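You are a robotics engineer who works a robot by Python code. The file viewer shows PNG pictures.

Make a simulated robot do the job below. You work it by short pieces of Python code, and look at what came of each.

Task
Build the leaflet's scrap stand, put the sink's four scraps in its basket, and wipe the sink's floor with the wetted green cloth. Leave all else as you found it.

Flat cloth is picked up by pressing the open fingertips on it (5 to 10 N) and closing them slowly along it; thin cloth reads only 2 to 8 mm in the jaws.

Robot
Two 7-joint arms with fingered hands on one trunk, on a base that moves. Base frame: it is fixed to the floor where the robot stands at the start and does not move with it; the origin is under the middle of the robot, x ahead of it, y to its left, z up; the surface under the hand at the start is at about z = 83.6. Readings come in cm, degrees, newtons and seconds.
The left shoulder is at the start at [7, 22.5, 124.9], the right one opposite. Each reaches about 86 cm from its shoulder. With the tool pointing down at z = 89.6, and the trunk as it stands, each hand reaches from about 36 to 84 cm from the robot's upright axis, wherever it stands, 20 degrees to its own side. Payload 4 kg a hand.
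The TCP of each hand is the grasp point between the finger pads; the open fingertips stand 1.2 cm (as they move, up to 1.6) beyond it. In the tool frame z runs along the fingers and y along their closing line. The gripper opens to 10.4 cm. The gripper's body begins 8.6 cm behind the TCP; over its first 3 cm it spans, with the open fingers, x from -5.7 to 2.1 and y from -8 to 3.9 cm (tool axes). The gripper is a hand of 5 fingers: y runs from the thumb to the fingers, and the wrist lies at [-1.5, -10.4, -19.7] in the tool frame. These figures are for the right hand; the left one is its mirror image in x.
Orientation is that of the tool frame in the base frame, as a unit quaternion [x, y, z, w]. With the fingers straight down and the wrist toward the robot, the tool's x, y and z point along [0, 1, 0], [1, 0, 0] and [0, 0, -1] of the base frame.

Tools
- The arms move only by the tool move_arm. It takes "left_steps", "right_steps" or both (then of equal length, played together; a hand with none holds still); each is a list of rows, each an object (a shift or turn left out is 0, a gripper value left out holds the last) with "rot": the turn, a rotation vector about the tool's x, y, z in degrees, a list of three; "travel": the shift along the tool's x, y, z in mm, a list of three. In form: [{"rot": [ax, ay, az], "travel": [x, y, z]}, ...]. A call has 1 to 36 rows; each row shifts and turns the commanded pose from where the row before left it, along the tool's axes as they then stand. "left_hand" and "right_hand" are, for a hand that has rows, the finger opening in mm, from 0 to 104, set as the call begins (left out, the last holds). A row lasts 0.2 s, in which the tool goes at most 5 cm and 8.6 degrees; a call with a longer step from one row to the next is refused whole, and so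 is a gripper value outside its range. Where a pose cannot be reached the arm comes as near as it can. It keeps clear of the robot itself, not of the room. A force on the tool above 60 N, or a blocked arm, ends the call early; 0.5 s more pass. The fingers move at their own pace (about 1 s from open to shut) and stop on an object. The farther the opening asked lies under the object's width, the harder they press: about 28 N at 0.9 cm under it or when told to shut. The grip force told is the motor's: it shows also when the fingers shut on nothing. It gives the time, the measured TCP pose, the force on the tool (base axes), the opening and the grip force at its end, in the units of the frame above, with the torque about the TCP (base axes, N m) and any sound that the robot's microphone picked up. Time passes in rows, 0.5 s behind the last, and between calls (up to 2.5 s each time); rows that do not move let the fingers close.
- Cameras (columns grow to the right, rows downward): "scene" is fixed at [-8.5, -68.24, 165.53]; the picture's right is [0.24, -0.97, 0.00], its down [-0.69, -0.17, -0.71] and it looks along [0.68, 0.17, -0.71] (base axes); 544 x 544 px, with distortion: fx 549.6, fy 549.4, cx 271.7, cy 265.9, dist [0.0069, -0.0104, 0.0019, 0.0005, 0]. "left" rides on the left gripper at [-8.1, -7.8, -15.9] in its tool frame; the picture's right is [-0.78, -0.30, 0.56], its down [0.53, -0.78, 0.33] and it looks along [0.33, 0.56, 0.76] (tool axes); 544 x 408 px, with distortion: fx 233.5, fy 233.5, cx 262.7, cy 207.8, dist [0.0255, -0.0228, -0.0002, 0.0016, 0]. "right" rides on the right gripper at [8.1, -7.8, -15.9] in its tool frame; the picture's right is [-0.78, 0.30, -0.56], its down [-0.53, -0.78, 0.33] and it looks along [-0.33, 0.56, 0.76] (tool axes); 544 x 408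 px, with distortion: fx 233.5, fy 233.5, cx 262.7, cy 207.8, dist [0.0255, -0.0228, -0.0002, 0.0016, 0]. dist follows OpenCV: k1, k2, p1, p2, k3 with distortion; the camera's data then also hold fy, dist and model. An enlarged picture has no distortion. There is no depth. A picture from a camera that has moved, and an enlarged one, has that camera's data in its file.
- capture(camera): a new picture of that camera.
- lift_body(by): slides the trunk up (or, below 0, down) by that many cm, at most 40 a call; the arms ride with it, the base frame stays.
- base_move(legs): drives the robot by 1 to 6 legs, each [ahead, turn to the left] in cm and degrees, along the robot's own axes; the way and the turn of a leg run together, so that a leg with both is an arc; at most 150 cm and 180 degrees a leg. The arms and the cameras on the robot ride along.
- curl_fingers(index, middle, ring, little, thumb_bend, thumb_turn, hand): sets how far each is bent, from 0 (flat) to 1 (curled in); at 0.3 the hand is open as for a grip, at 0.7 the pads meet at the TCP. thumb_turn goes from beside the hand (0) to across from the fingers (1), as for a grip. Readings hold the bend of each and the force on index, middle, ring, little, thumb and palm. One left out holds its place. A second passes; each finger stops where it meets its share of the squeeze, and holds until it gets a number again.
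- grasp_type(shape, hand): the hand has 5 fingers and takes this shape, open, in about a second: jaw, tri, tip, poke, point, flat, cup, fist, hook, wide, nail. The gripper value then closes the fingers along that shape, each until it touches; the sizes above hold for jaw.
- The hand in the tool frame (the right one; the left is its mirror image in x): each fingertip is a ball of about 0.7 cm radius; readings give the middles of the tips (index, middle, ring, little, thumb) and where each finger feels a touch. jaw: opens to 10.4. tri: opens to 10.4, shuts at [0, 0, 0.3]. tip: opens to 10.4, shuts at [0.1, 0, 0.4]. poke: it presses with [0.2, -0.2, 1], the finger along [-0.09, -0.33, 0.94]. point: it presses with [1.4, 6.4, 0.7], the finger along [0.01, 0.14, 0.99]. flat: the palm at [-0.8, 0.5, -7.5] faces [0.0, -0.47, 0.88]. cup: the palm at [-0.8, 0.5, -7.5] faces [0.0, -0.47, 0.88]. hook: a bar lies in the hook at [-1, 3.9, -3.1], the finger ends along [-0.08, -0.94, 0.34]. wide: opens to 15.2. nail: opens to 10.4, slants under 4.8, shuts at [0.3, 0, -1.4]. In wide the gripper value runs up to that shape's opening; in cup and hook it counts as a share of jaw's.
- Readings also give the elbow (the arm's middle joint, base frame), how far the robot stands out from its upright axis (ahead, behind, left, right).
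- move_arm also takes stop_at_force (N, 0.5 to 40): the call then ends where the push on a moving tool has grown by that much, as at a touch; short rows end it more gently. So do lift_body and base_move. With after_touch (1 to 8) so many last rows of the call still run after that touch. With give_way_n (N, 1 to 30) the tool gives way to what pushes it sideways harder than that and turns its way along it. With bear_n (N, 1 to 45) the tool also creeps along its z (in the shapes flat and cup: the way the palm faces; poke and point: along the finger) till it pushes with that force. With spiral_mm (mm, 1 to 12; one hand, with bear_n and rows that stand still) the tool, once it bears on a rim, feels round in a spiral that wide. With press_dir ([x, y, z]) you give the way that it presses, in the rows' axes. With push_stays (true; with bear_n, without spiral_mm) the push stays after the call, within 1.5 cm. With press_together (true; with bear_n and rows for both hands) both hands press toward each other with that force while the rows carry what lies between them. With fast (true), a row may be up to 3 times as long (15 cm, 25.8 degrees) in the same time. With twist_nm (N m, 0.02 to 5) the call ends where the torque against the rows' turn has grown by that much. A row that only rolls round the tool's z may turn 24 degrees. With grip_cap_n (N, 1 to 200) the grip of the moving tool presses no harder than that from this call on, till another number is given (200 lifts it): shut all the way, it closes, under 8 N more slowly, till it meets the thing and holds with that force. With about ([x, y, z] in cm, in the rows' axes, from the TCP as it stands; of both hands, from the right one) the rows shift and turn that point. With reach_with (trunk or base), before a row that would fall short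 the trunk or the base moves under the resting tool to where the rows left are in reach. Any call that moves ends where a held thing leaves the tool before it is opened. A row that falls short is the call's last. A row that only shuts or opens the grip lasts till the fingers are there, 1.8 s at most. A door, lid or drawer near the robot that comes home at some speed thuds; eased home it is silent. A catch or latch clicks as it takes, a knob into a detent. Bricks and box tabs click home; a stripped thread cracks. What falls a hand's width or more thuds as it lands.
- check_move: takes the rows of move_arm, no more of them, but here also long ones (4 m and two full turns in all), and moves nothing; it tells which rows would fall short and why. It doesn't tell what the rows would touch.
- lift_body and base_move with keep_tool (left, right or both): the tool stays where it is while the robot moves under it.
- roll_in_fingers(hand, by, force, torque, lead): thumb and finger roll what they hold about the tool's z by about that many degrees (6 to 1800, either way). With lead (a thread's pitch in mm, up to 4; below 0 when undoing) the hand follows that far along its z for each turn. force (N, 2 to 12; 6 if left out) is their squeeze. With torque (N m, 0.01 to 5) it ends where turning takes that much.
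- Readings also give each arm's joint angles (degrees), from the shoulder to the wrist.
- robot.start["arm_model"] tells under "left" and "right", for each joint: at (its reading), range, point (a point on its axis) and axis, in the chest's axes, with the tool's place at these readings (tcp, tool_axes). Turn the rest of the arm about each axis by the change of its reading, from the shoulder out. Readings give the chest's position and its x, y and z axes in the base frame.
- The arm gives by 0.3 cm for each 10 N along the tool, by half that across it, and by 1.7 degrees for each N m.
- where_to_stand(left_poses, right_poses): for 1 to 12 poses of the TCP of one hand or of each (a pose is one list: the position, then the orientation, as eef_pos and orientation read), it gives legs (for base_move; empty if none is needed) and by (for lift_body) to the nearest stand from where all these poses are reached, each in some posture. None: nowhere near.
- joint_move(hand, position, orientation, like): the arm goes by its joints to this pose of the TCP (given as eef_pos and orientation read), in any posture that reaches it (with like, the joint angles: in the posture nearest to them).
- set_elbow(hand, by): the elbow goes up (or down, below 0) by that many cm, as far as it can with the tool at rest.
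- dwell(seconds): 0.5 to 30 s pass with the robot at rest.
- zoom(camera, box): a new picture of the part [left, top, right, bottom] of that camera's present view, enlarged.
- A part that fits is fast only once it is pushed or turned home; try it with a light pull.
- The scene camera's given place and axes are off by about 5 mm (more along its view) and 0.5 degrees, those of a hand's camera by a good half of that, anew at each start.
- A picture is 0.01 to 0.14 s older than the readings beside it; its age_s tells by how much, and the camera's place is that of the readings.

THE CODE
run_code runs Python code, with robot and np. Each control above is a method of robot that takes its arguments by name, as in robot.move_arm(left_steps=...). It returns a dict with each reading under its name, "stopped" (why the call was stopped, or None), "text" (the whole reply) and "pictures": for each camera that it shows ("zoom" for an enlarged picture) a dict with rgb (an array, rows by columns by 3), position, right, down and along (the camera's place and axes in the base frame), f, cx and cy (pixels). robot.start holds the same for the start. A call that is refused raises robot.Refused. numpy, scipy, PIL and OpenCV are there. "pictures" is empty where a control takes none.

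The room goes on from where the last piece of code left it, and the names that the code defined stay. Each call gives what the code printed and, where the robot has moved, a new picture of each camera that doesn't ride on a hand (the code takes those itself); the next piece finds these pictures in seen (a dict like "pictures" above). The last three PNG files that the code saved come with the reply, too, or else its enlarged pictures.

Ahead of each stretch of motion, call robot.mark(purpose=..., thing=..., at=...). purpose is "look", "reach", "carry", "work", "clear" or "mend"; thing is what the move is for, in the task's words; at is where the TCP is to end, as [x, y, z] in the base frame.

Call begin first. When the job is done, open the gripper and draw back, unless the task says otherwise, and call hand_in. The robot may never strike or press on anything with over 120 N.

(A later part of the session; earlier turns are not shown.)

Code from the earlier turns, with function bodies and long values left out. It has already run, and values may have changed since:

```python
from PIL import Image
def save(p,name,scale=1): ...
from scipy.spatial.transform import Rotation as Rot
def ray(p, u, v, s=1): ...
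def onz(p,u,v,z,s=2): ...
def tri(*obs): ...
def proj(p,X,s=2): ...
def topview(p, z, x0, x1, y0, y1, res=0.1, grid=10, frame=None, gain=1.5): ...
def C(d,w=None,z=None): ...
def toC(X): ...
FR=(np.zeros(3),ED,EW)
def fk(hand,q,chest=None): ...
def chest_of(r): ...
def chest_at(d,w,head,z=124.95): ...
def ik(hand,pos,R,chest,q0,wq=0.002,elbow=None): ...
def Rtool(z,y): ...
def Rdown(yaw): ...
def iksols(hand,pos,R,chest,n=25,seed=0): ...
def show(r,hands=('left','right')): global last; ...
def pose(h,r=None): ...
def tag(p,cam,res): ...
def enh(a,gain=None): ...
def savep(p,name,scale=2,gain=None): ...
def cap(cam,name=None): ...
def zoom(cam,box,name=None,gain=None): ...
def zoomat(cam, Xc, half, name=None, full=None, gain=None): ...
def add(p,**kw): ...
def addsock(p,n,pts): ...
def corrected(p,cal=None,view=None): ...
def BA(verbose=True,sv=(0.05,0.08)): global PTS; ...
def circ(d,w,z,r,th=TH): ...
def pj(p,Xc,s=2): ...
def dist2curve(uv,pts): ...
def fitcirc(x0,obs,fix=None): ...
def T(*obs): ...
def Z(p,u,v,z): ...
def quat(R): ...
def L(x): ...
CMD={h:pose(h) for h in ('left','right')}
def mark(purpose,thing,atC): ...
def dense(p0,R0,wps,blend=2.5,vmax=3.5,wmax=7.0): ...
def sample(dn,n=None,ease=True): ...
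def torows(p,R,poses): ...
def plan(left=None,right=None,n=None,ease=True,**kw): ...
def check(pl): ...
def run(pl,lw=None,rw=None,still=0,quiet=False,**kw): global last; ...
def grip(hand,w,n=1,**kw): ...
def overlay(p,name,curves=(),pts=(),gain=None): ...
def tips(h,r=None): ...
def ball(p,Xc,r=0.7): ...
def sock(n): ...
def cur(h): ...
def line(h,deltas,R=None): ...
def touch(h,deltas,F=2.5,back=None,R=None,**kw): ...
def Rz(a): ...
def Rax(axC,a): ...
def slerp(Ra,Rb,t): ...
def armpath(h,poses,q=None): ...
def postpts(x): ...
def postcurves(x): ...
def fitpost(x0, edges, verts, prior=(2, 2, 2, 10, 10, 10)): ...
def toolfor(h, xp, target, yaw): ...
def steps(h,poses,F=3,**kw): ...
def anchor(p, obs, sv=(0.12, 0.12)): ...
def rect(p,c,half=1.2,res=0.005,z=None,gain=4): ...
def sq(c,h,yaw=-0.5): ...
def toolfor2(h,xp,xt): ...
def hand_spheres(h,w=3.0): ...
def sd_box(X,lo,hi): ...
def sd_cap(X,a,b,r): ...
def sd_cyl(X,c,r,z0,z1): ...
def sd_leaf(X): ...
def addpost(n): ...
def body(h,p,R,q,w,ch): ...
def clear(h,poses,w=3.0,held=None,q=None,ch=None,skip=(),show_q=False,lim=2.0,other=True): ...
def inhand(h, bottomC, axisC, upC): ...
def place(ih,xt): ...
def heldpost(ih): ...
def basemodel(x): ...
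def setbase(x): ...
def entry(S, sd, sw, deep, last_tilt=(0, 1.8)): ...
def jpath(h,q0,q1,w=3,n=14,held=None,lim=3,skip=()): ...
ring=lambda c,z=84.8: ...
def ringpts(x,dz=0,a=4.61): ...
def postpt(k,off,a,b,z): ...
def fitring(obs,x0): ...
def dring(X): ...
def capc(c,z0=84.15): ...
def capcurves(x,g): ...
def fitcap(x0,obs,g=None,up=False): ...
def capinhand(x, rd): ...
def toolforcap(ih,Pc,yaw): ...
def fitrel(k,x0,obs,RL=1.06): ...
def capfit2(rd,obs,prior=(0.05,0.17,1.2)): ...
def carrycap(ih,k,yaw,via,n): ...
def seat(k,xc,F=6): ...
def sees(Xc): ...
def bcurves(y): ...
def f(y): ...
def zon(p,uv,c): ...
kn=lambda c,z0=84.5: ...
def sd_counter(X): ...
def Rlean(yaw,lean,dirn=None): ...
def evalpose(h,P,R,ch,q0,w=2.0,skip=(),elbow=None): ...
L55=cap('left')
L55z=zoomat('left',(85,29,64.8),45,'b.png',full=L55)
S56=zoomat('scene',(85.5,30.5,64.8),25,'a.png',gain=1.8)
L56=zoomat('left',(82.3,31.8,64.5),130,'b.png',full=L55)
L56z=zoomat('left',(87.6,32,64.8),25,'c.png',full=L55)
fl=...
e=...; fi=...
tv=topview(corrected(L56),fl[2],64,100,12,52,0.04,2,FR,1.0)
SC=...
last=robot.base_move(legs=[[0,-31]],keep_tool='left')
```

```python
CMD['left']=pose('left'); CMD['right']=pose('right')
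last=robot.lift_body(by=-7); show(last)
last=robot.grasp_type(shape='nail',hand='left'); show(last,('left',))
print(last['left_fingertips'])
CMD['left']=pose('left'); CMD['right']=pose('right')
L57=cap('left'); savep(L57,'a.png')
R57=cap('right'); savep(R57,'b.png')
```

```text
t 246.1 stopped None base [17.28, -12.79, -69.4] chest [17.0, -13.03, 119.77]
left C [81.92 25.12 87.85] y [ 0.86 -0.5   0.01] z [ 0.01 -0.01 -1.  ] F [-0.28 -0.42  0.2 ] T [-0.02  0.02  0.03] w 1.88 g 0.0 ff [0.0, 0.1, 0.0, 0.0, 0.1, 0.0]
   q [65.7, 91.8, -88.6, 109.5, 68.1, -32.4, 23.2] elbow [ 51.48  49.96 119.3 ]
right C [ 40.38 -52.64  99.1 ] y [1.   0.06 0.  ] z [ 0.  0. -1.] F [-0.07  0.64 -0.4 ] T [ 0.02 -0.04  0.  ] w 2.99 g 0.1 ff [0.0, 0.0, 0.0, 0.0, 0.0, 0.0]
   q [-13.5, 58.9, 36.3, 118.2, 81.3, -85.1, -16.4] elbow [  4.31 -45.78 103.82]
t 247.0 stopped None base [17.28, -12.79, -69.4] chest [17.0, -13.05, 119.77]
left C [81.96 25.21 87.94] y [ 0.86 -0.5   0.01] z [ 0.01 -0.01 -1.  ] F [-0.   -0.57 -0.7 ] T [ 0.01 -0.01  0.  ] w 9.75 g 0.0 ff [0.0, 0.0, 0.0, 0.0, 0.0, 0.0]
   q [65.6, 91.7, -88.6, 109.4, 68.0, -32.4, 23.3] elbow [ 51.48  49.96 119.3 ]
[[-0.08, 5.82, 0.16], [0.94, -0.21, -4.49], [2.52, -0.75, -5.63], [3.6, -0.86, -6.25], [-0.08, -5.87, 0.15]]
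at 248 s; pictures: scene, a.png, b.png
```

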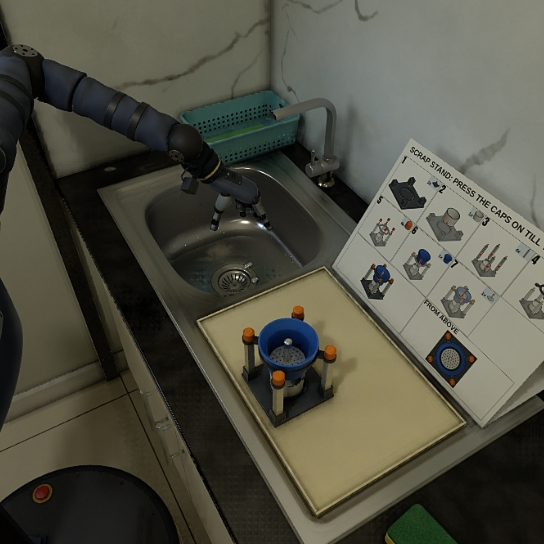

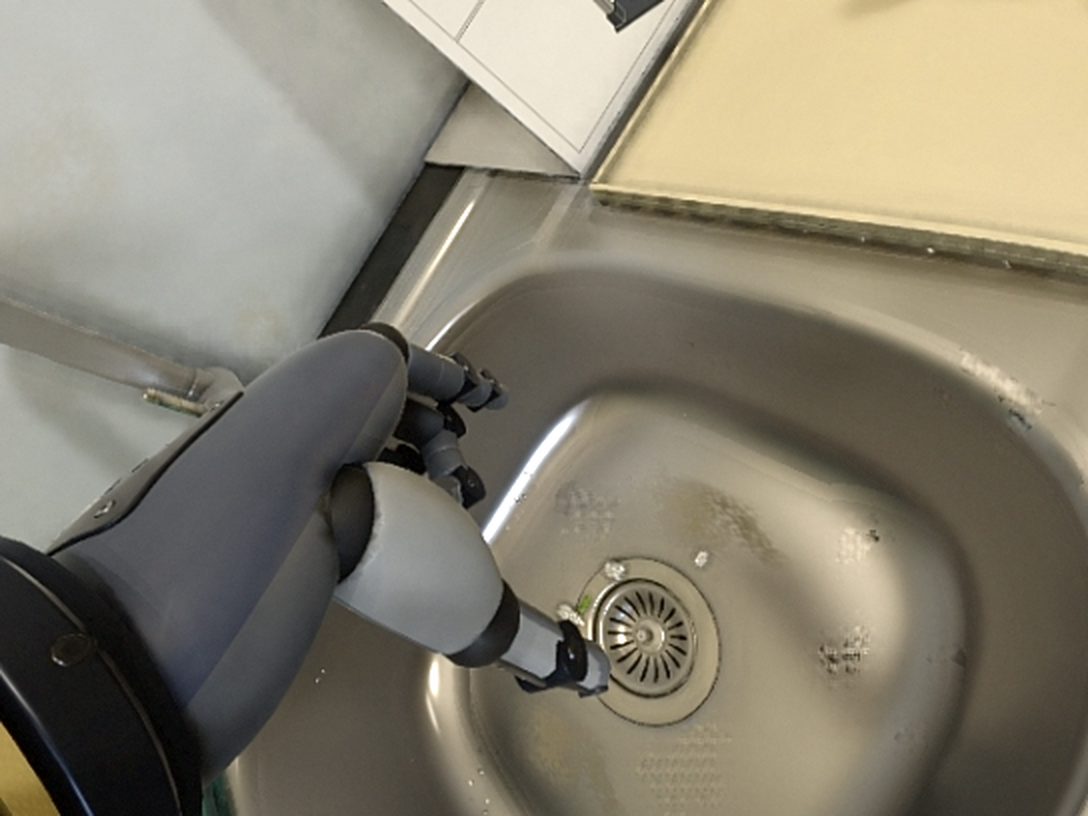

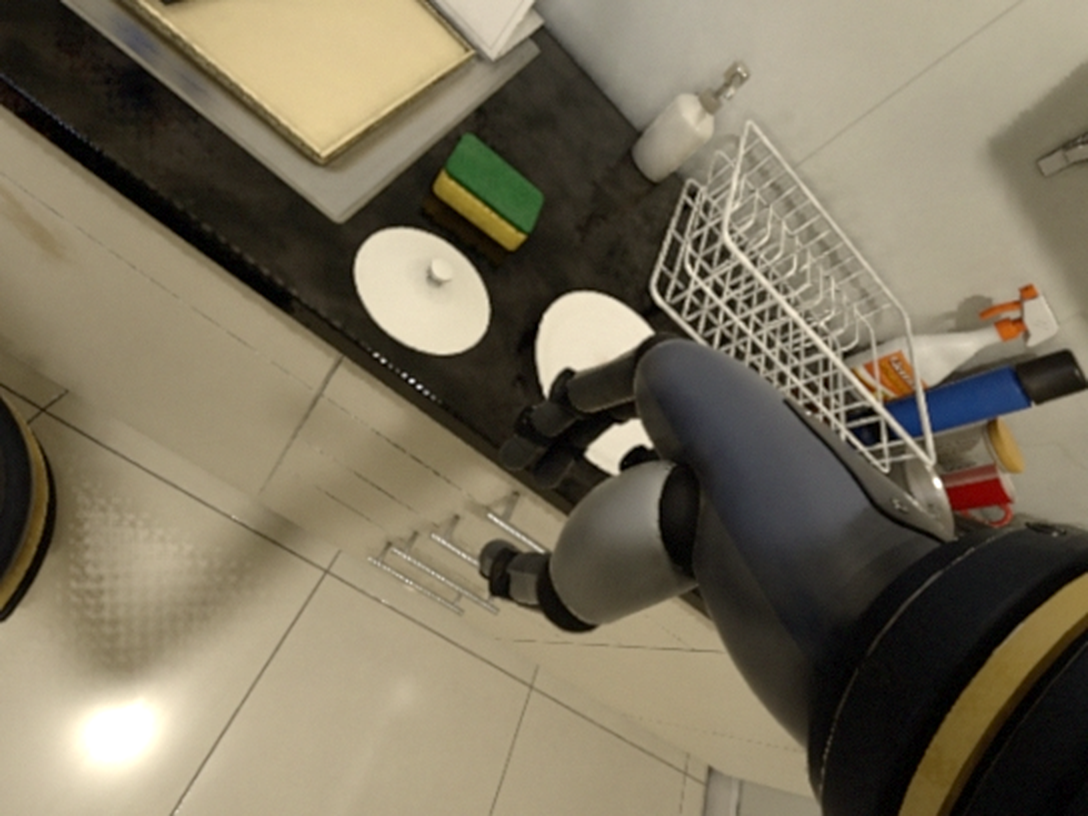

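```python
RH=Rdown(-28); P=SC['foil3']
pl=plan(left=[((P[0]+0.2,P[1]+0.3,76),RH),((P[0]+0.1,P[1]+0.2,66.8),RH)],n=10)
clear('left',pl['left']+[(C(P[0],P[1],63.8),RH)],w=2,show_q=3,lim=4)
r=run(pl,lw=21)
print(last['left_fingertips'],tips('left'))
L58=cap('left'); savep(L58,'b.png')
L58z=zoomat('left',(*P,65.5),45,full=L58)
overlay(L58z,'a.png',[circ(*P,64.7,0.5)],tips('left'))
```

```text
0 [82.  25.2 87.1] [ 65.  91. -89. 109.  67. -31.  24.] 0.0 0.0 elb [ 52.  50. 119.]
3 [82.  24.9 79.6] [ 58.  84. -94. 102.  50. -23.  40.] 0.0 0.0 elb [ 54.  48. 117.]
6 [82.  24.7 71.9] [ 46.  76. -91.  92.  32. -17.  56.] 0.0 0.0 elb [ 57.  46. 113.]
9 [81.9 24.6 66.8] [ 37.  69. -85.  83.  23. -13.  63.] 0.0 0.0 elb [ 57.  44. 109.]
10 [81.8 24.4 63.8] [ 33.  65. -81.  78.  19. -11.  65.] 0.0 0.0 elb [ 57.  43. 107.]
clearances<4: {('counter', 'tip'): (-1.9, 10), ('counter', 'cam'): (2.4, 10), ('counter', 'fing'): (-0.4, 10), ('counter', 'thumb'): (-0.2, 10), ('counter', 'forearm'): (1.6, 10), ('counter', 'wrist'): (3.5, 10), ('counter', 'ring'): (2.2, 10), ('counter', 'little'): (2.8, 10)}
t 252.5 stopped None base [17.28, -12.79, -69.4] chest [17.11, -12.98, 119.85]
left C [81.81 24.67 66.72] y [ 0.88 -0.47 -0.  ] z [-0. -0. -1.] F [-0.35  0.49  0.6 ] T [ 0.    0.01 -0.01] w 2.19 g 0.0 ff [0.0, 0.0, 0.0, 0.0, 0.0, 0.1]
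   q [38.4, 69.3, -86.7, 83.4, 22.4, -12.7, 64.1] elbow [ 57.03  44.5  109.2 ]
   >> left joints allow a turn about the tool's z of: [110.0, -190.0]
   err [-0.09  0.02 -0.08] [-0.12  0.23 -0.32] rows 10
[[-0.25, 1.79, -1.44], [0.94, -0.38, -4.72], [2.57, -0.63, -5.53], [3.6, -0.86, -6.25], [-0.21, -1.9, -1.54]] [[83.27 23.6  68.16]
 [81.94 25.69 71.44]
 [82.49 27.24 72.24]
 [82.78 28.26 72.96]
 [80.04 25.39 68.27]]
at 252 s; pictures: scene, b.png, a.png
```

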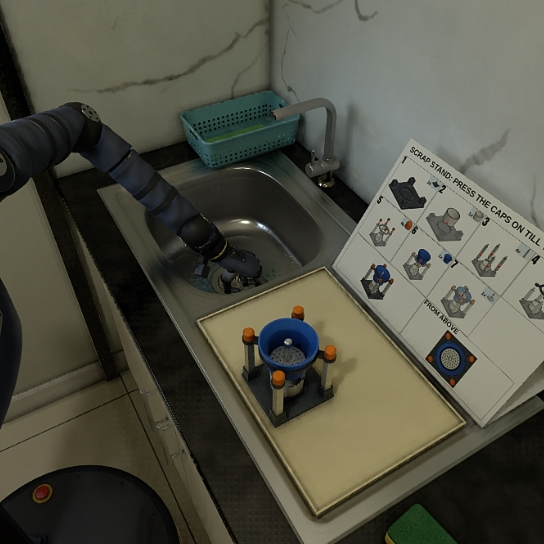

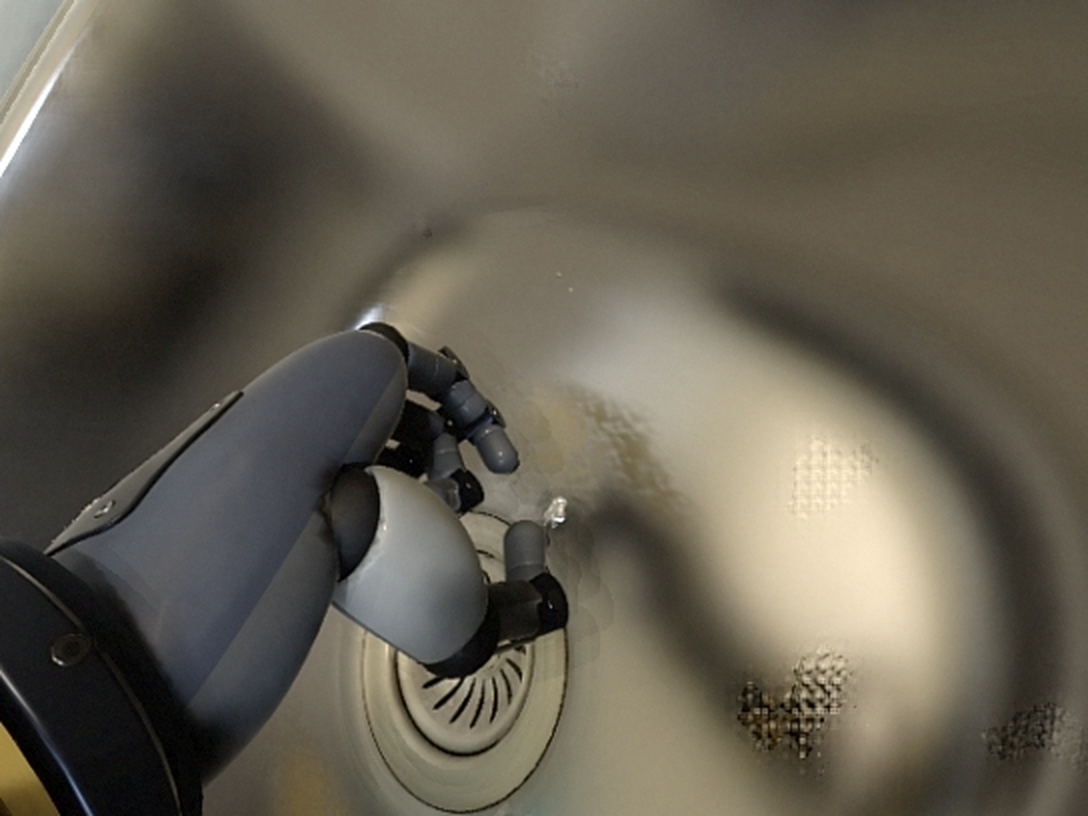

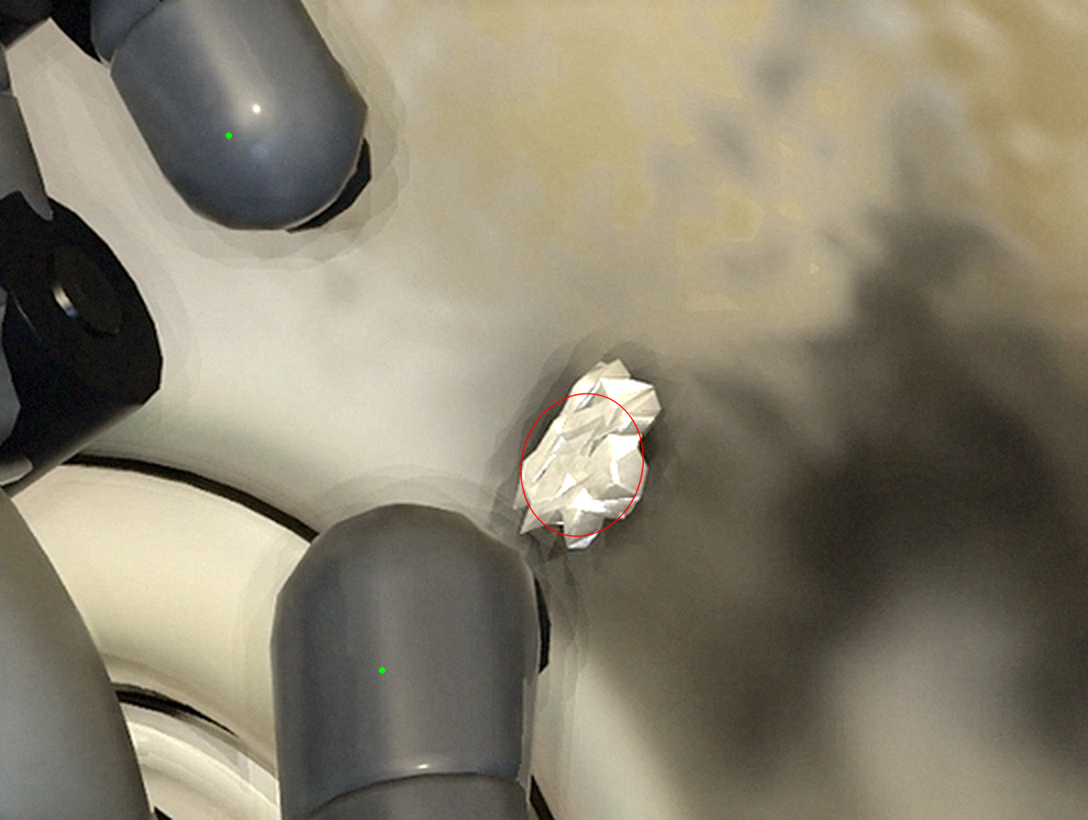

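```python
print(T((L55z,910,305),(L58z,590,455)),Z(L58z,590,455,64.8))
r=touch('left',[(0.1,-0.08,-0.8),(0,0,-0.7),(0,0,-0.5),(0,0,-0.3),(0,0,-0.25),(0,0,-0.25),(0,0,-0.25),(0,0,-0.25)],F=2.0)
print(tips('left')[[0,4]])
L59=cap('left')
L59z=zoomat('left',(*P,65.0),45,full=L59)
overlay(L59z,'a.png',[circ(*P,64.7,0.5)],tips('left'))
```

```text
(array([81.82, 24.42, 64.6 ]), [0.04, 0.04]) [81.72 24.34 64.8 ]
t 254.6 stopped stopped in row 7 (left hand): the force on the tool changed by as much as was asked; the commanded pose now lies on the row's line, as far along as the tool got base [17.28, -12.79, -69.4] chest [17.1, -12.98, 119.85]
left C [81.93 24.54 64.17] y [ 0.88 -0.47 -0.  ] z [-0. -0. -1.] F [0.07 0.07 0.6 ] T [ 0.03 -0.03 -0.01] w 2.16 g 0.1 ff [0.7, 0.1, 0.0, 0.0, 0.1, 0.2]
   q [34.9, 65.4, -84.1, 77.9, 19.9, -10.7, 65.2] elbow [ 57.25  43.42 107.29]
   >> left_touch: [[-0.61, 2.16, -0.68], -, -, -, -]
   >> left joints allow a turn about the tool's z of: [90.0, -170.0]
   >> stopped in row 7 (left hand): the force on the tool changed by as much as was asked; the commanded pose now lies on the row's line, as far along as the tool got
   cmd [82.   24.57 64.17]
[[83.39 23.47 65.61]
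 [80.16 25.26 65.72]]
at 255 s; pictures: scene, a.png
```

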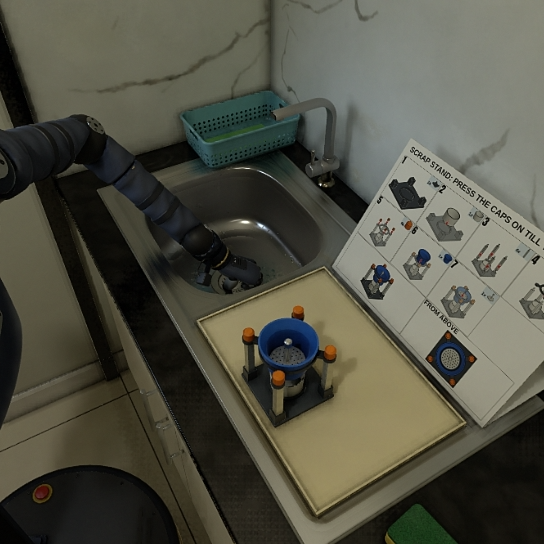

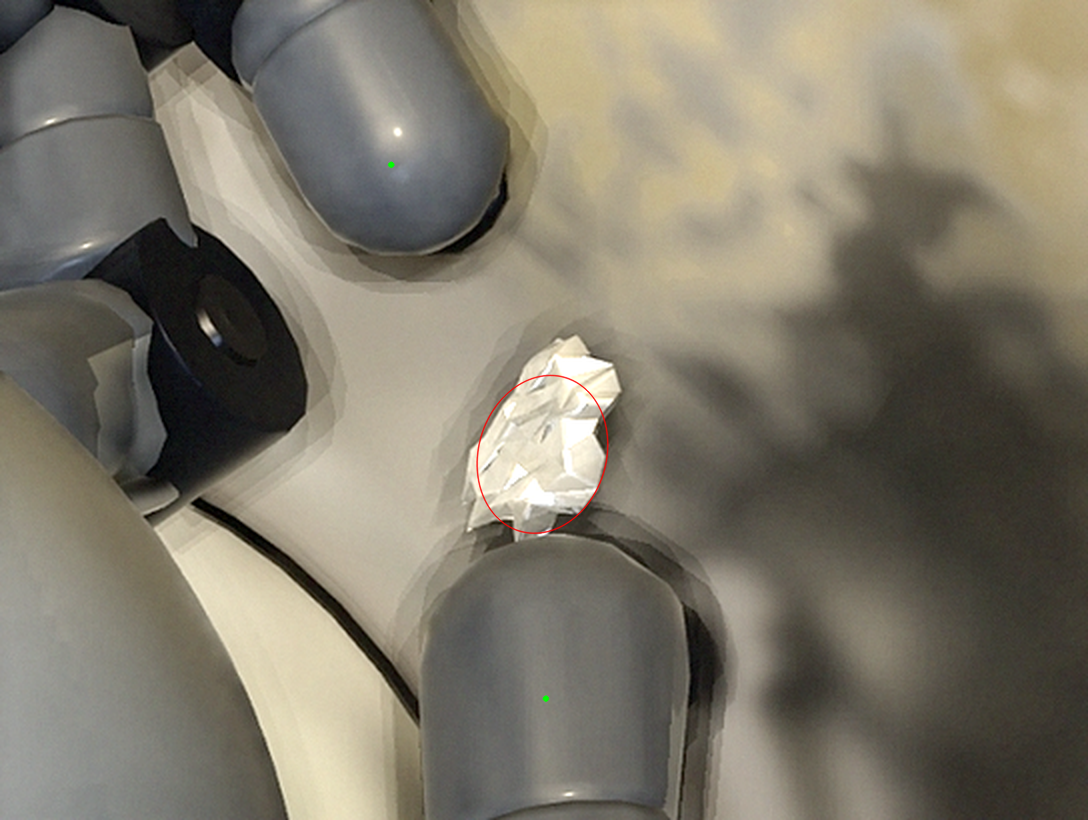

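```python
r=grip('left',0,n=5,grip_cap_n=5,bear_n=3)
print(last['left_fingertips'],tips('left')[[0,4]])
L60=cap('left')
L60z=zoomat('left',(*P,65.0),45,'a.png',full=L60)
```

```text
t 256.9 stopped None base [17.28, -12.79, -69.4] chest [17.08, -12.96, 119.85]
left C [81.92 24.54 64.21] y [ 0.88 -0.47 -0.  ] z [-0. -0. -1.] F [-0.07  0.49  2.6 ] T [ 0.04 -0.01  0.01] w 0.09 g 5.0 ff [5.8, 0.1, 0.1, 0.0, 5.7, 0.0]
   q [35.0, 65.5, -84.2, 77.9, 20.0, -10.6, 65.1] elbow [ 57.62  43.32 107.11]
   >> left_touch: [[-0.55, 0.12, -0.65], -, -, -, [-0.45, -0.66, -0.79]]
   >> left joints allow a turn about the tool's z of: [90.0, -170.0]
   err [-0.08 -0.03  0.04] [-0.12  0.23 -0.32] rows 5
[[-0.54, 0.59, -1.24], [0.95, -0.25, -5.55], [2.49, -0.72, -6.24], [3.58, -0.67, -6.82], [-0.2, -1.18, -1.43]] [[82.19 23.79 65.45]
 [80.79 24.93 65.64]]
at 257 s; pictures: scene, a.png
```

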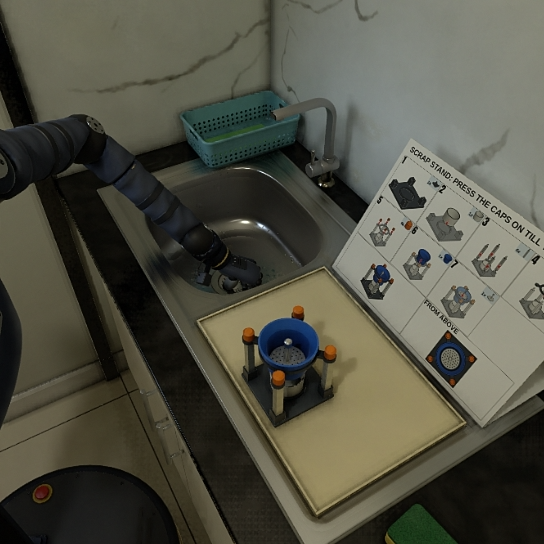

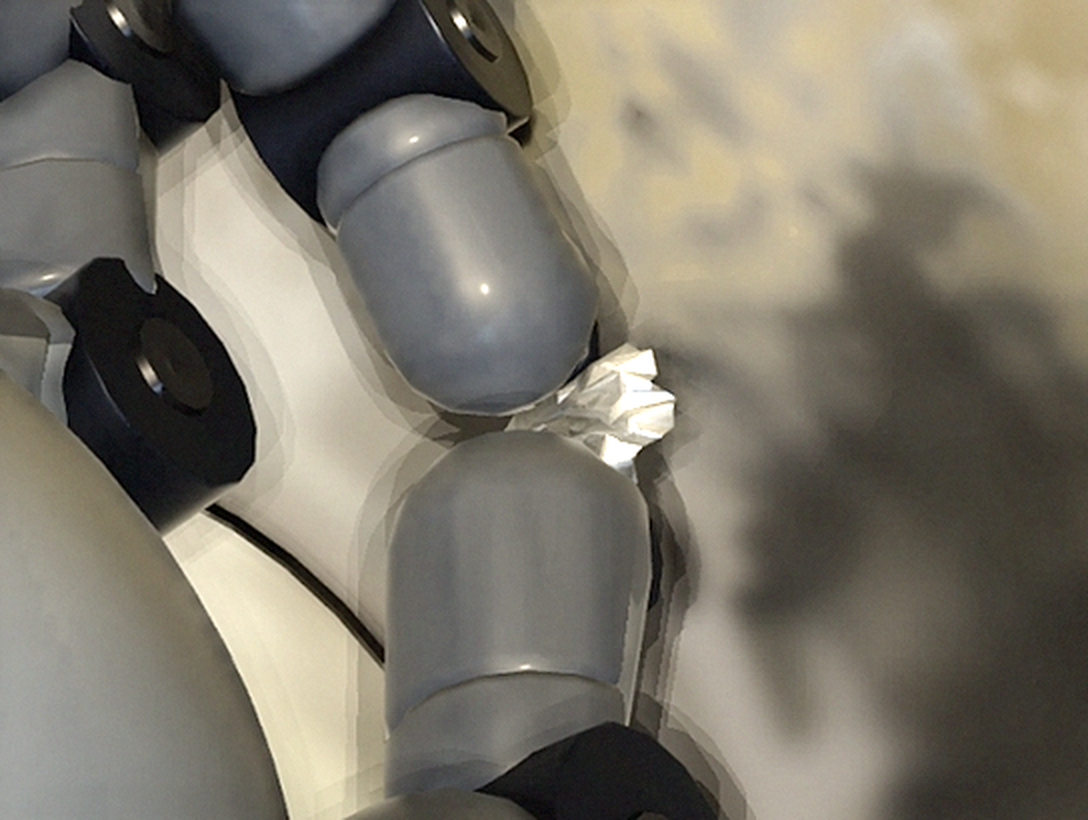

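```python
CMD['left']=(CMD['left'][0],RH)
mark('carry','scrap',(70.65,-11.55,97))
r=run(line('left',[(0,0,0.5),(0,0,0.8),(0,0,0.8)]))
print(last['left_fingertips'])
L61=cap('left'); t0=toC(pose('left')[0])
L61z=zoomat('left',t0+np.array([0,0,0.8]),45,'a.png',full=L61)
```

```text
t 258.0 stopped None base [17.28, -12.79, -69.4] chest [17.11, -12.99, 119.85]
left C [81.93 24.4  66.1 ] y [ 0.88 -0.47 -0.  ] z [-0. -0. -1.] F [ 0.78 -0.49  0.6 ] T [-0.   -0.01 -0.01] w 0.01 g 4.9 ff [0.0, 0.1, 0.0, 0.1, 0.0, 0.1]
   q [37.7, 68.2, -86.1, 81.9, 22.5, -12.3, 63.7] elbow [ 57.16  43.81 108.95]
   >> left joints allow a turn about the tool's z of: [100.0, -190.0]
   err [ 0.01 -0.14 -0.21] [-0.12  0.23 -0.2 ] rows 3
[[-0.47, 0.3, -1.49], [0.87, -0.25, -5.71], [2.54, -0.52, -6.4], [3.64, -0.59, -6.89], [-0.23, -0.85, -1.7]]
at 258 s; pictures: scene, a.png
```

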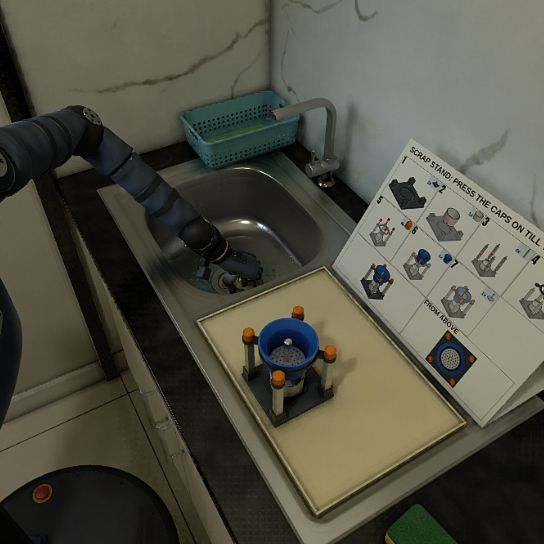

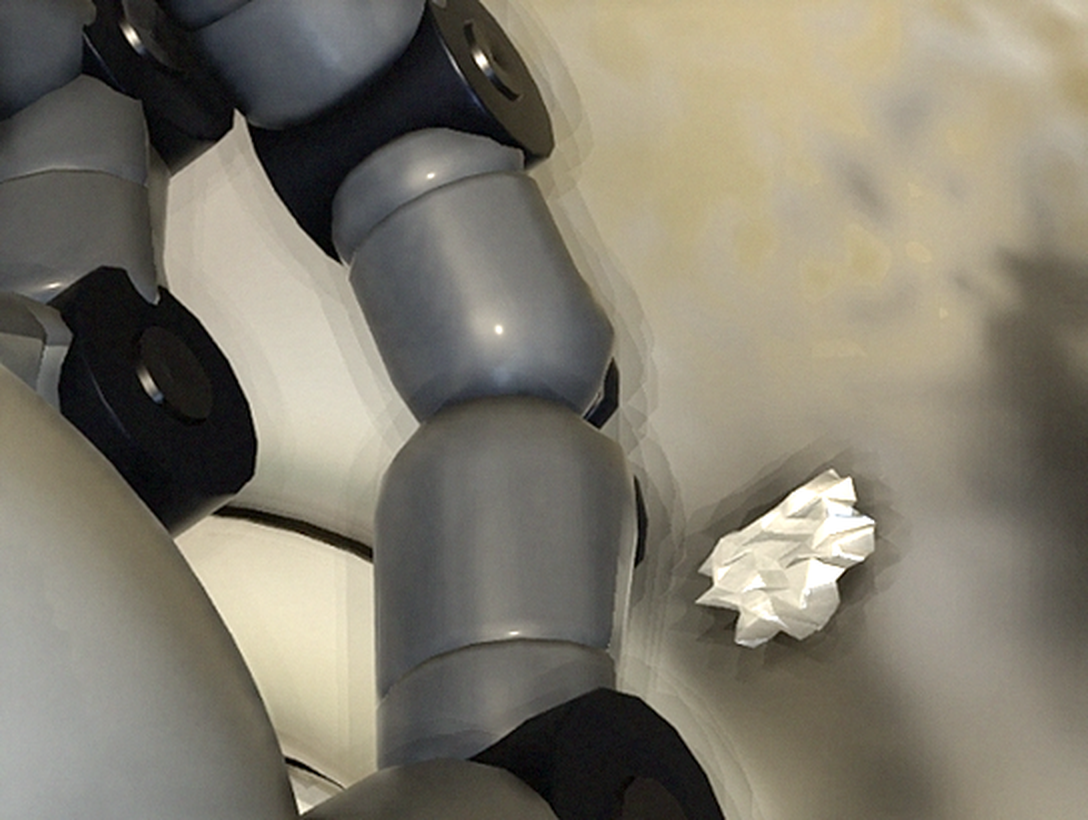

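```python
for a,b,c in [((868,328),(521,533),(468,531)),((910,259),(618,360),(577,336)),((945,280),(661,408),(621,388)),((907,350),(585,548),None),((905,325),(590,505),(538,497))]:
    o=[(L55z,*a),(L58z,*b)]+([(L59z,*c)] if c else []); print(T(*o))
# flange circle seen from close by
print(fitcirc(fl,[(L58,[(362,660),(375,740),(410,795),(450,812),(510,785),(550,720),(568,650)]),(L58z,[(65,460),(170,470),(250,497),(315,540)]),(L55z,[(215,700),(230,540),(300,405),(540,294),(700,325),(830,405),(950,570),(1005,750)])]))
print(Z(L61z,788,562,64.7),Z(L61z,788,562,65.0))
S61=zoomat('scene',t0+np.array([0,0,1]),25,'b.png',gain=2.5)
```

```text
(array([82.11, 25.16, 64.44]), [0.08, 0.05, 0.06])
(array([82.19, 23.81, 64.45]), [0.1, 0.06, 0.06])
(array([81.6 , 23.83, 64.58]), [0.04, 0.04, 0.03])
(array([81.6 , 25.01, 64.32]), [0.04, 0.04])
(array([81.76, 24.72, 64.44]), [0.02, 0.06, 0.04])
(array([82.83, 32.11, 64.34,  5.86]), np.float64(5.858693405556175))
[81.08 24.31 64.7 ] [80.91 24.25 65.  ]
at 258 s; pictures: b.png
```

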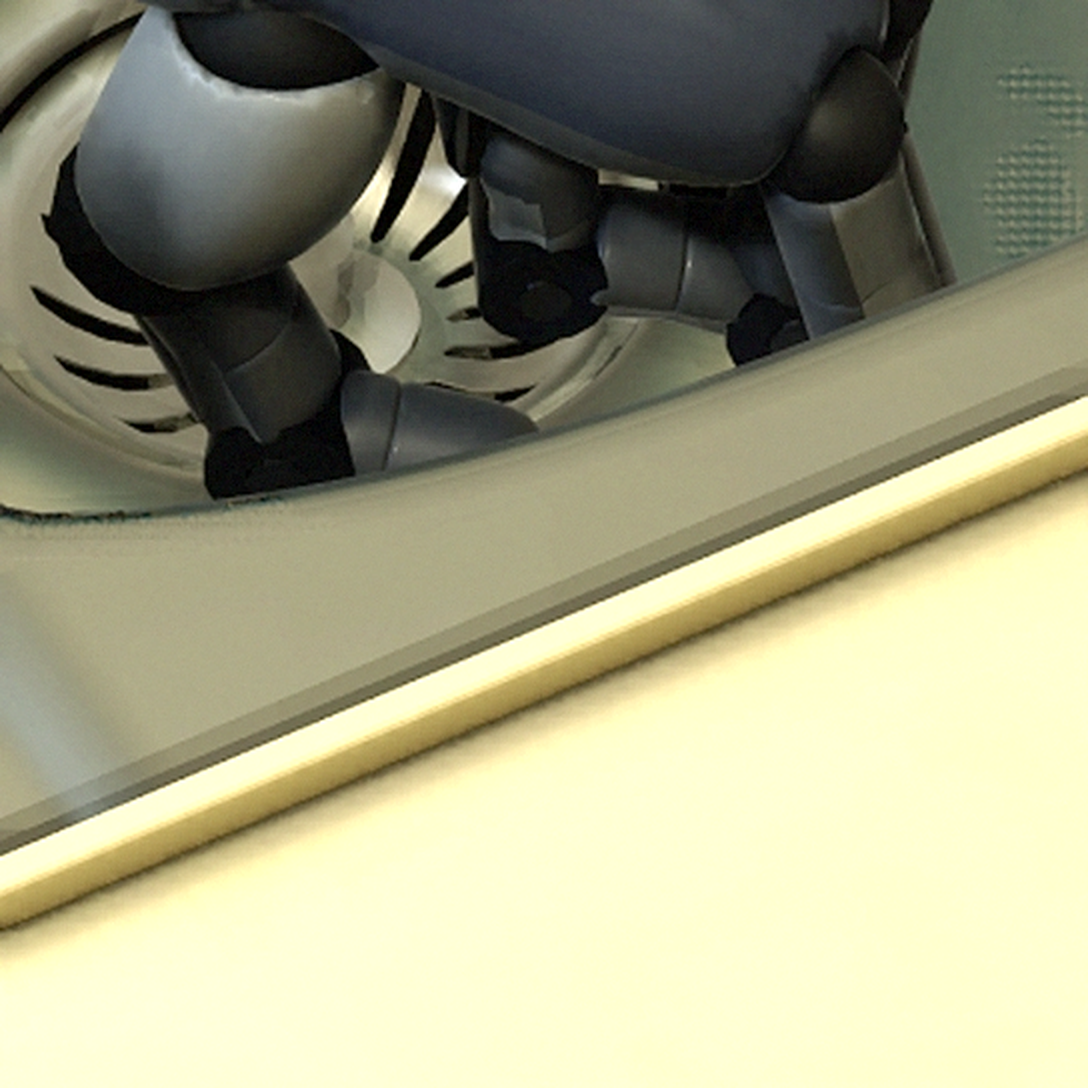

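```python
tv=topview(corrected(L61z),64.8,78.5,84,21.5,27,0.007,0.5,FR,enh and 1.3); Image.fromarray(tv).save('a.png')
print(cur('left'),toC(pose('left')[0]))
for nm,p in (('58',L58z),('59',L59z)):
    tv=topview(corrected(p),64.8,79,84.5,21.5,27,0.01,0.5,FR,1.3); Image.fromarray(tv).save('b.png' if nm=='58' else 'c.png')
```

```text
[81.92 24.54 66.31] [81.93 24.4  66.1 ]
at 258 s; pictures: a.png, b.png, c.png
```

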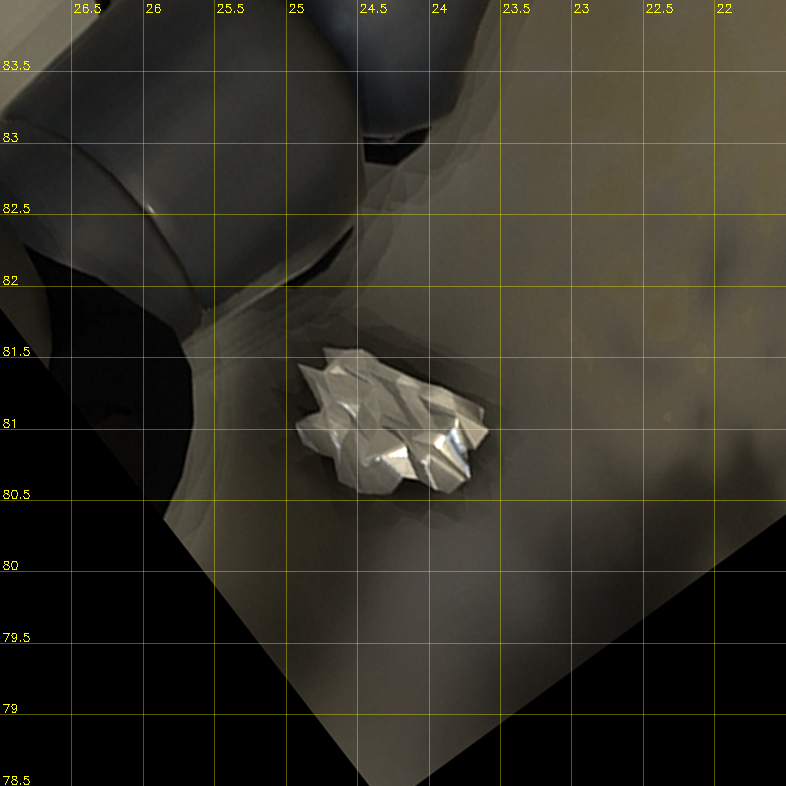

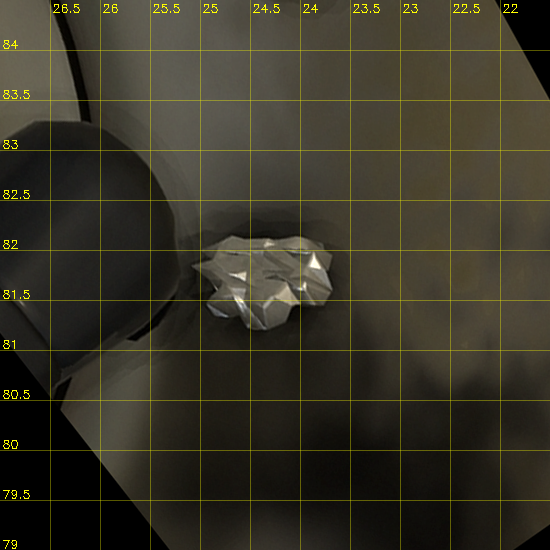

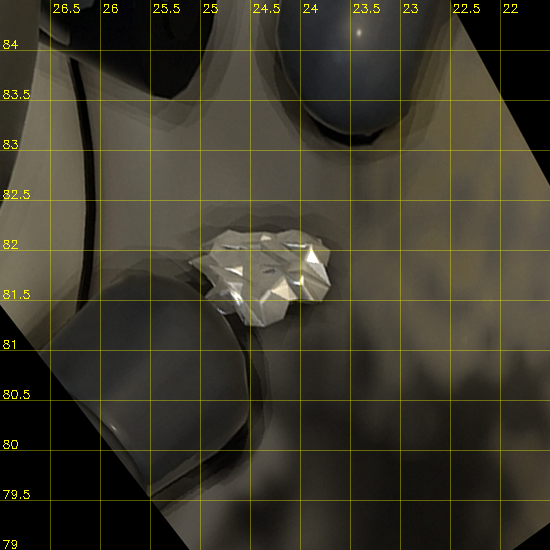

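```python
def nailpose(P,z,yaw,tilt=-5,roll=0,pt=(-0.36,-0.12,-0.65)):
    R=Rdown(yaw)@Rot.from_rotvec(np.radians([tilt,roll,0])).as_matrix(); return C(P[0],P[1],z)-R@np.array(pt),R
CMD['left']=(CMD['left'][0]+np.array([0,0,-0.15]),RH)
SC['foil3']=P=np.array([81.12,24.3])
mark('mend','scrap',toC(nailpose(P,64.7,-20)[0]))
p1,R1=nailpose(P,66.3,-20); p2,_=nailpose(P,65.6,-20); p3,_=nailpose(P,65.15,-20)
r=run({'left':[((CMD['left'][0]+p1)/2,slerp(RH,R1,0.5)),(p1,R1),(p2,R1),(p3,R1)]},lw=19)
L62=cap('left')
L62z=zoomat('left',(*P,65.0),45,full=L62)
overlay(L62z,'b.png',[circ(*P,64.7,0.5)],tips('left'))
print(tips('left')[[0,4]])
r=grip('left',19,n=3,bear_n=4)
print(last['left_fingertips'],tips('left')[[0,4]])
L63=cap('left')
L63z=zoomat('left',(*P,65.0),45,full=L63)
overlay(L63z,'a.png',[circ(*P,64.7,0.5)],tips('left'))
```

```text
t 259.2 stopped None base [17.28, -12.79, -69.4] chest [17.11, -12.96, 119.85]
left C [81.44 24.61 64.4 ] y [ 0.93 -0.35  0.09] z [ 0.08 -0.03 -1.  ] F [ 0.21  0.64 -0.1 ] T [ 0.    0.03 -0.01] w 1.88 g 0.0 ff [0.0, 0.1, 0.0, 0.0, 0.1, 0.0]
   q [16.4, 64.6, -62.1, 82.9, -1.2, -18.4, 82.8] elbow [ 53.86  44.82 104.97]
   >> left joints allow a turn about the tool's z of: [310.0, -190.0]
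   err [ 0.04  0.03 -0.11] [-0.09  0.14 -0.27] rows 4
[[82.76 23.77 65.88]
 [79.61 25.08 65.76]]
t 260.1 stopped None base [17.28, -12.79, -69.4] chest [17.06, -12.94, 119.86]
left C [81.52 24.52 64.13] y [ 0.93 -0.35  0.09] z [ 0.08 -0.03 -1.  ] F [-1.06  0.35  2.3 ] T [-0.03  0.07  0.04] w 1.89 g 0.1 ff [0.0, 0.0, 0.0, 0.0, 2.4, 0.0]
   q [16.2, 64.0, -61.9, 82.1, -1.6, -18.0, 82.8] elbow [ 53.86  44.33 104.82]
   >> left_touch: [-, -, -, -, [-0.29, -1.78, -0.72]]
   >> left joints allow a turn about the tool's z of: [130.0, -190.0]
   err [ 0.11 -0.06 -0.38] [ 0.    0.08 -0.27] rows 3
[[-0.33, 1.64, -1.34], [0.73, -0.45, -4.7], [2.52, -0.68, -5.52], [3.59, -0.95, -6.19], [-0.18, -1.7, -1.51]] [[82.83 23.68 65.61]
 [79.75 24.98 65.49]]
at 260 s; pictures: scene, b.png, a.png
```

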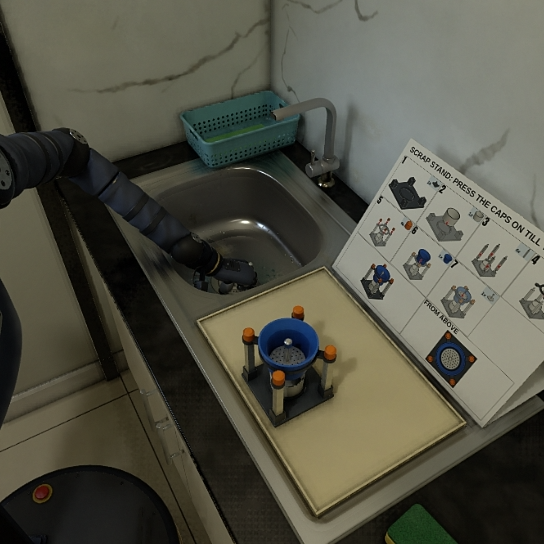

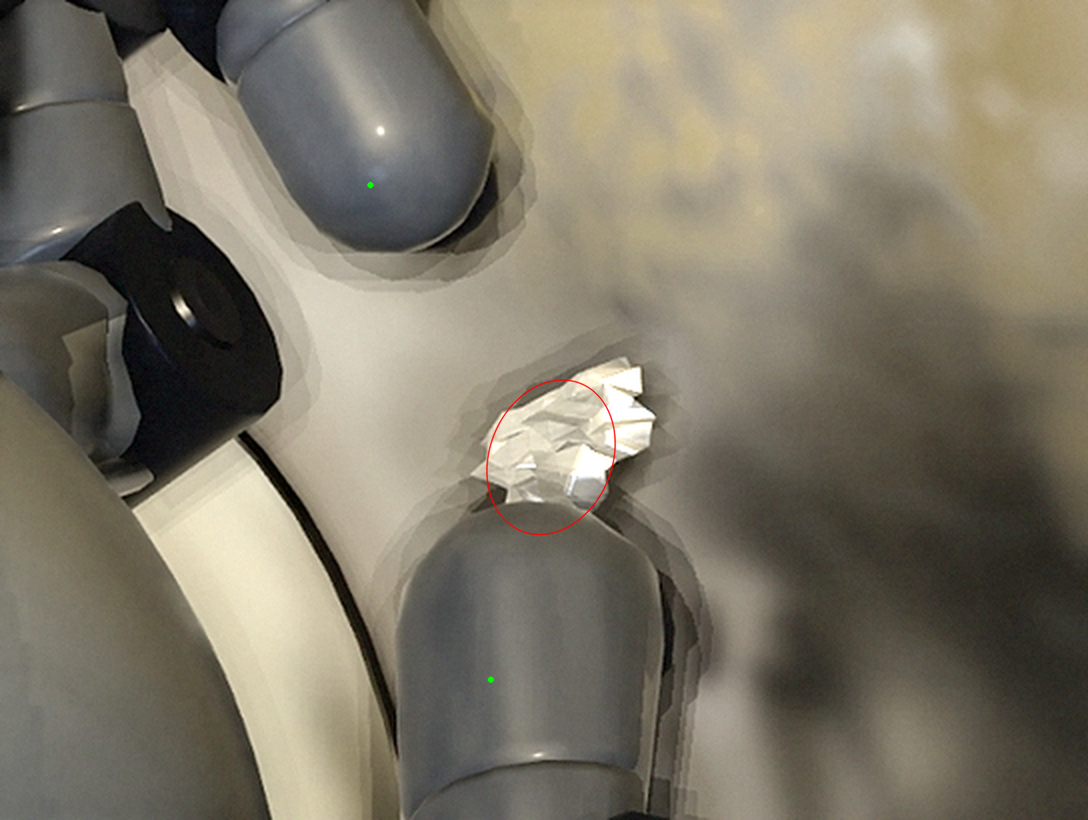

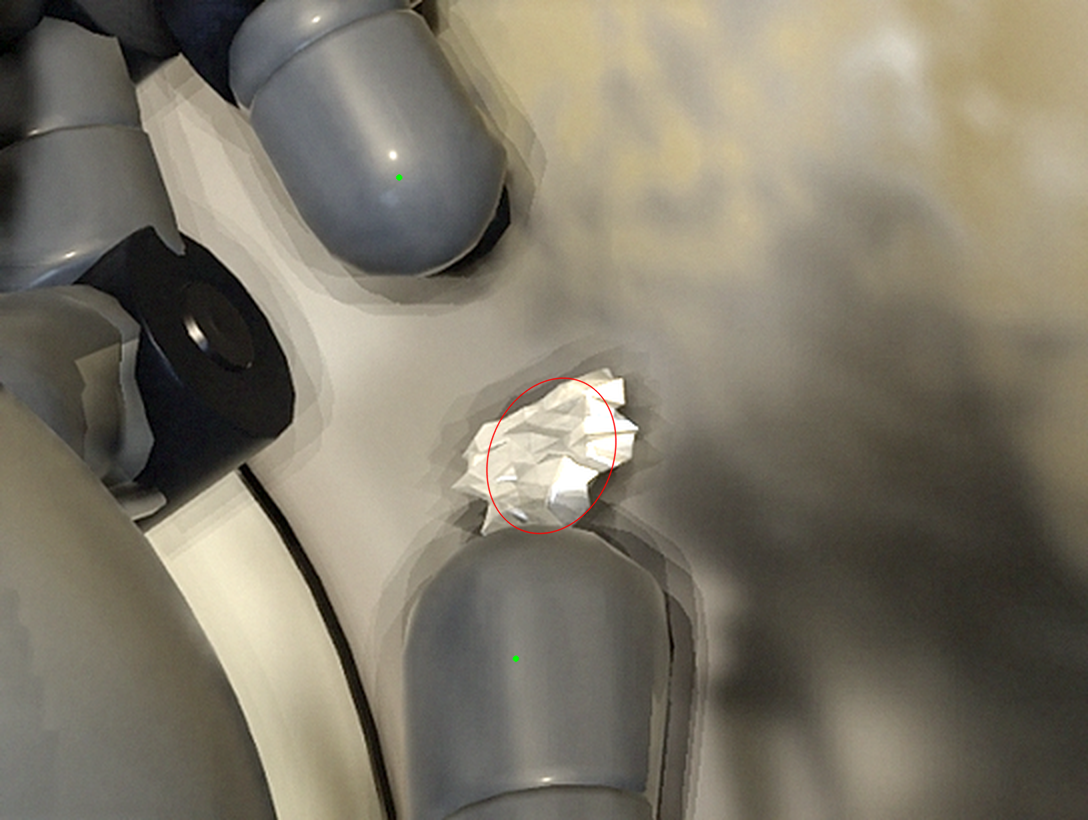

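```python
clear('left',[pose('left')],w=2,lim=2.5)
r=grip('left',19,n=2,bear_n=4.5)
r=grip('left',0,n=5,grip_cap_n=5,bear_n=4)
print(last['left_fingertips'],tips('left')[[0,4]])
L64=cap('left')
L64z=zoomat('left',(*P,65.0),35,'a.png',full=L64)
```

```text
clearances<2.5: {('counter', 'tip'): (-1.7, 0), ('counter', 'fing'): (0.2, 0), ('counter', 'thumb'): (-0.1, 0), ('counter', 'wrist'): (0.9, 0), ('counter', 'cam'): (1.0, 0), ('counter', 'forearm'): (-1.1, 0)}
t 260.6 stopped None base [17.28, -12.79, -69.4] chest [16.97, -12.98, 119.93]
left C [81.5  24.52 64.1 ] y [ 0.94 -0.34  0.08] z [ 0.08 -0.03 -1.  ] F [-0.78 -0.35  4.4 ] T [ 0.    0.08 -0.03] w 1.88 g 0.1 ff [0.1, 0.0, 0.0, 0.0, 3.8, 0.1]
   q [16.2, 63.9, -61.9, 82.0, -1.5, -18.0, 82.8] elbow [ 53.86  44.33 104.82]
   >> left_touch: [-, -, -, -, [-0.33, -1.8, -0.77]]
   >> left joints allow a turn about the tool's z of: [130.0, -190.0]
   err [-0.02  0.01 -0.03] [-0.04  0.16  0.11] rows 2
t 262.3 stopped None base [17.28, -12.79, -69.5] chest [17.0, -13.01, 119.93]
left C [81.47 24.52 64.12] y [ 0.93 -0.35  0.09] z [ 0.08 -0.03 -1.  ] F [ 0.21 -0.07  2.6 ] T [-0.01  0.01  0.01] w 0.26 g 4.8 ff [6.1, 0.0, 0.0, 0.1, 5.3, 0.0]
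   q [16.2, 63.9, -61.8, 81.9, -1.6, -17.9, 82.8] elbow [ 54.01  44.49 104.59]
   >> left_touch: [[-0.55, 0.1, -0.74], -, -, -, [-0.22, -0.74, -0.89]]
   >> left joints allow a turn about the tool's z of: [130.0, -190.0]
   err [-0.03 -0.    0.02] [-0.06 -0.1  -0.11] rows 5
[[-0.43, 0.63, -1.43], [0.82, -0.37, -5.19], [2.41, -0.69, -6.03], [3.48, -0.84, -6.64], [-0.16, -1.12, -1.46]] [[81.8  23.95 65.6 ]
 [80.25 24.81 65.48]]
at 262 s; pictures: scene, a.png
```

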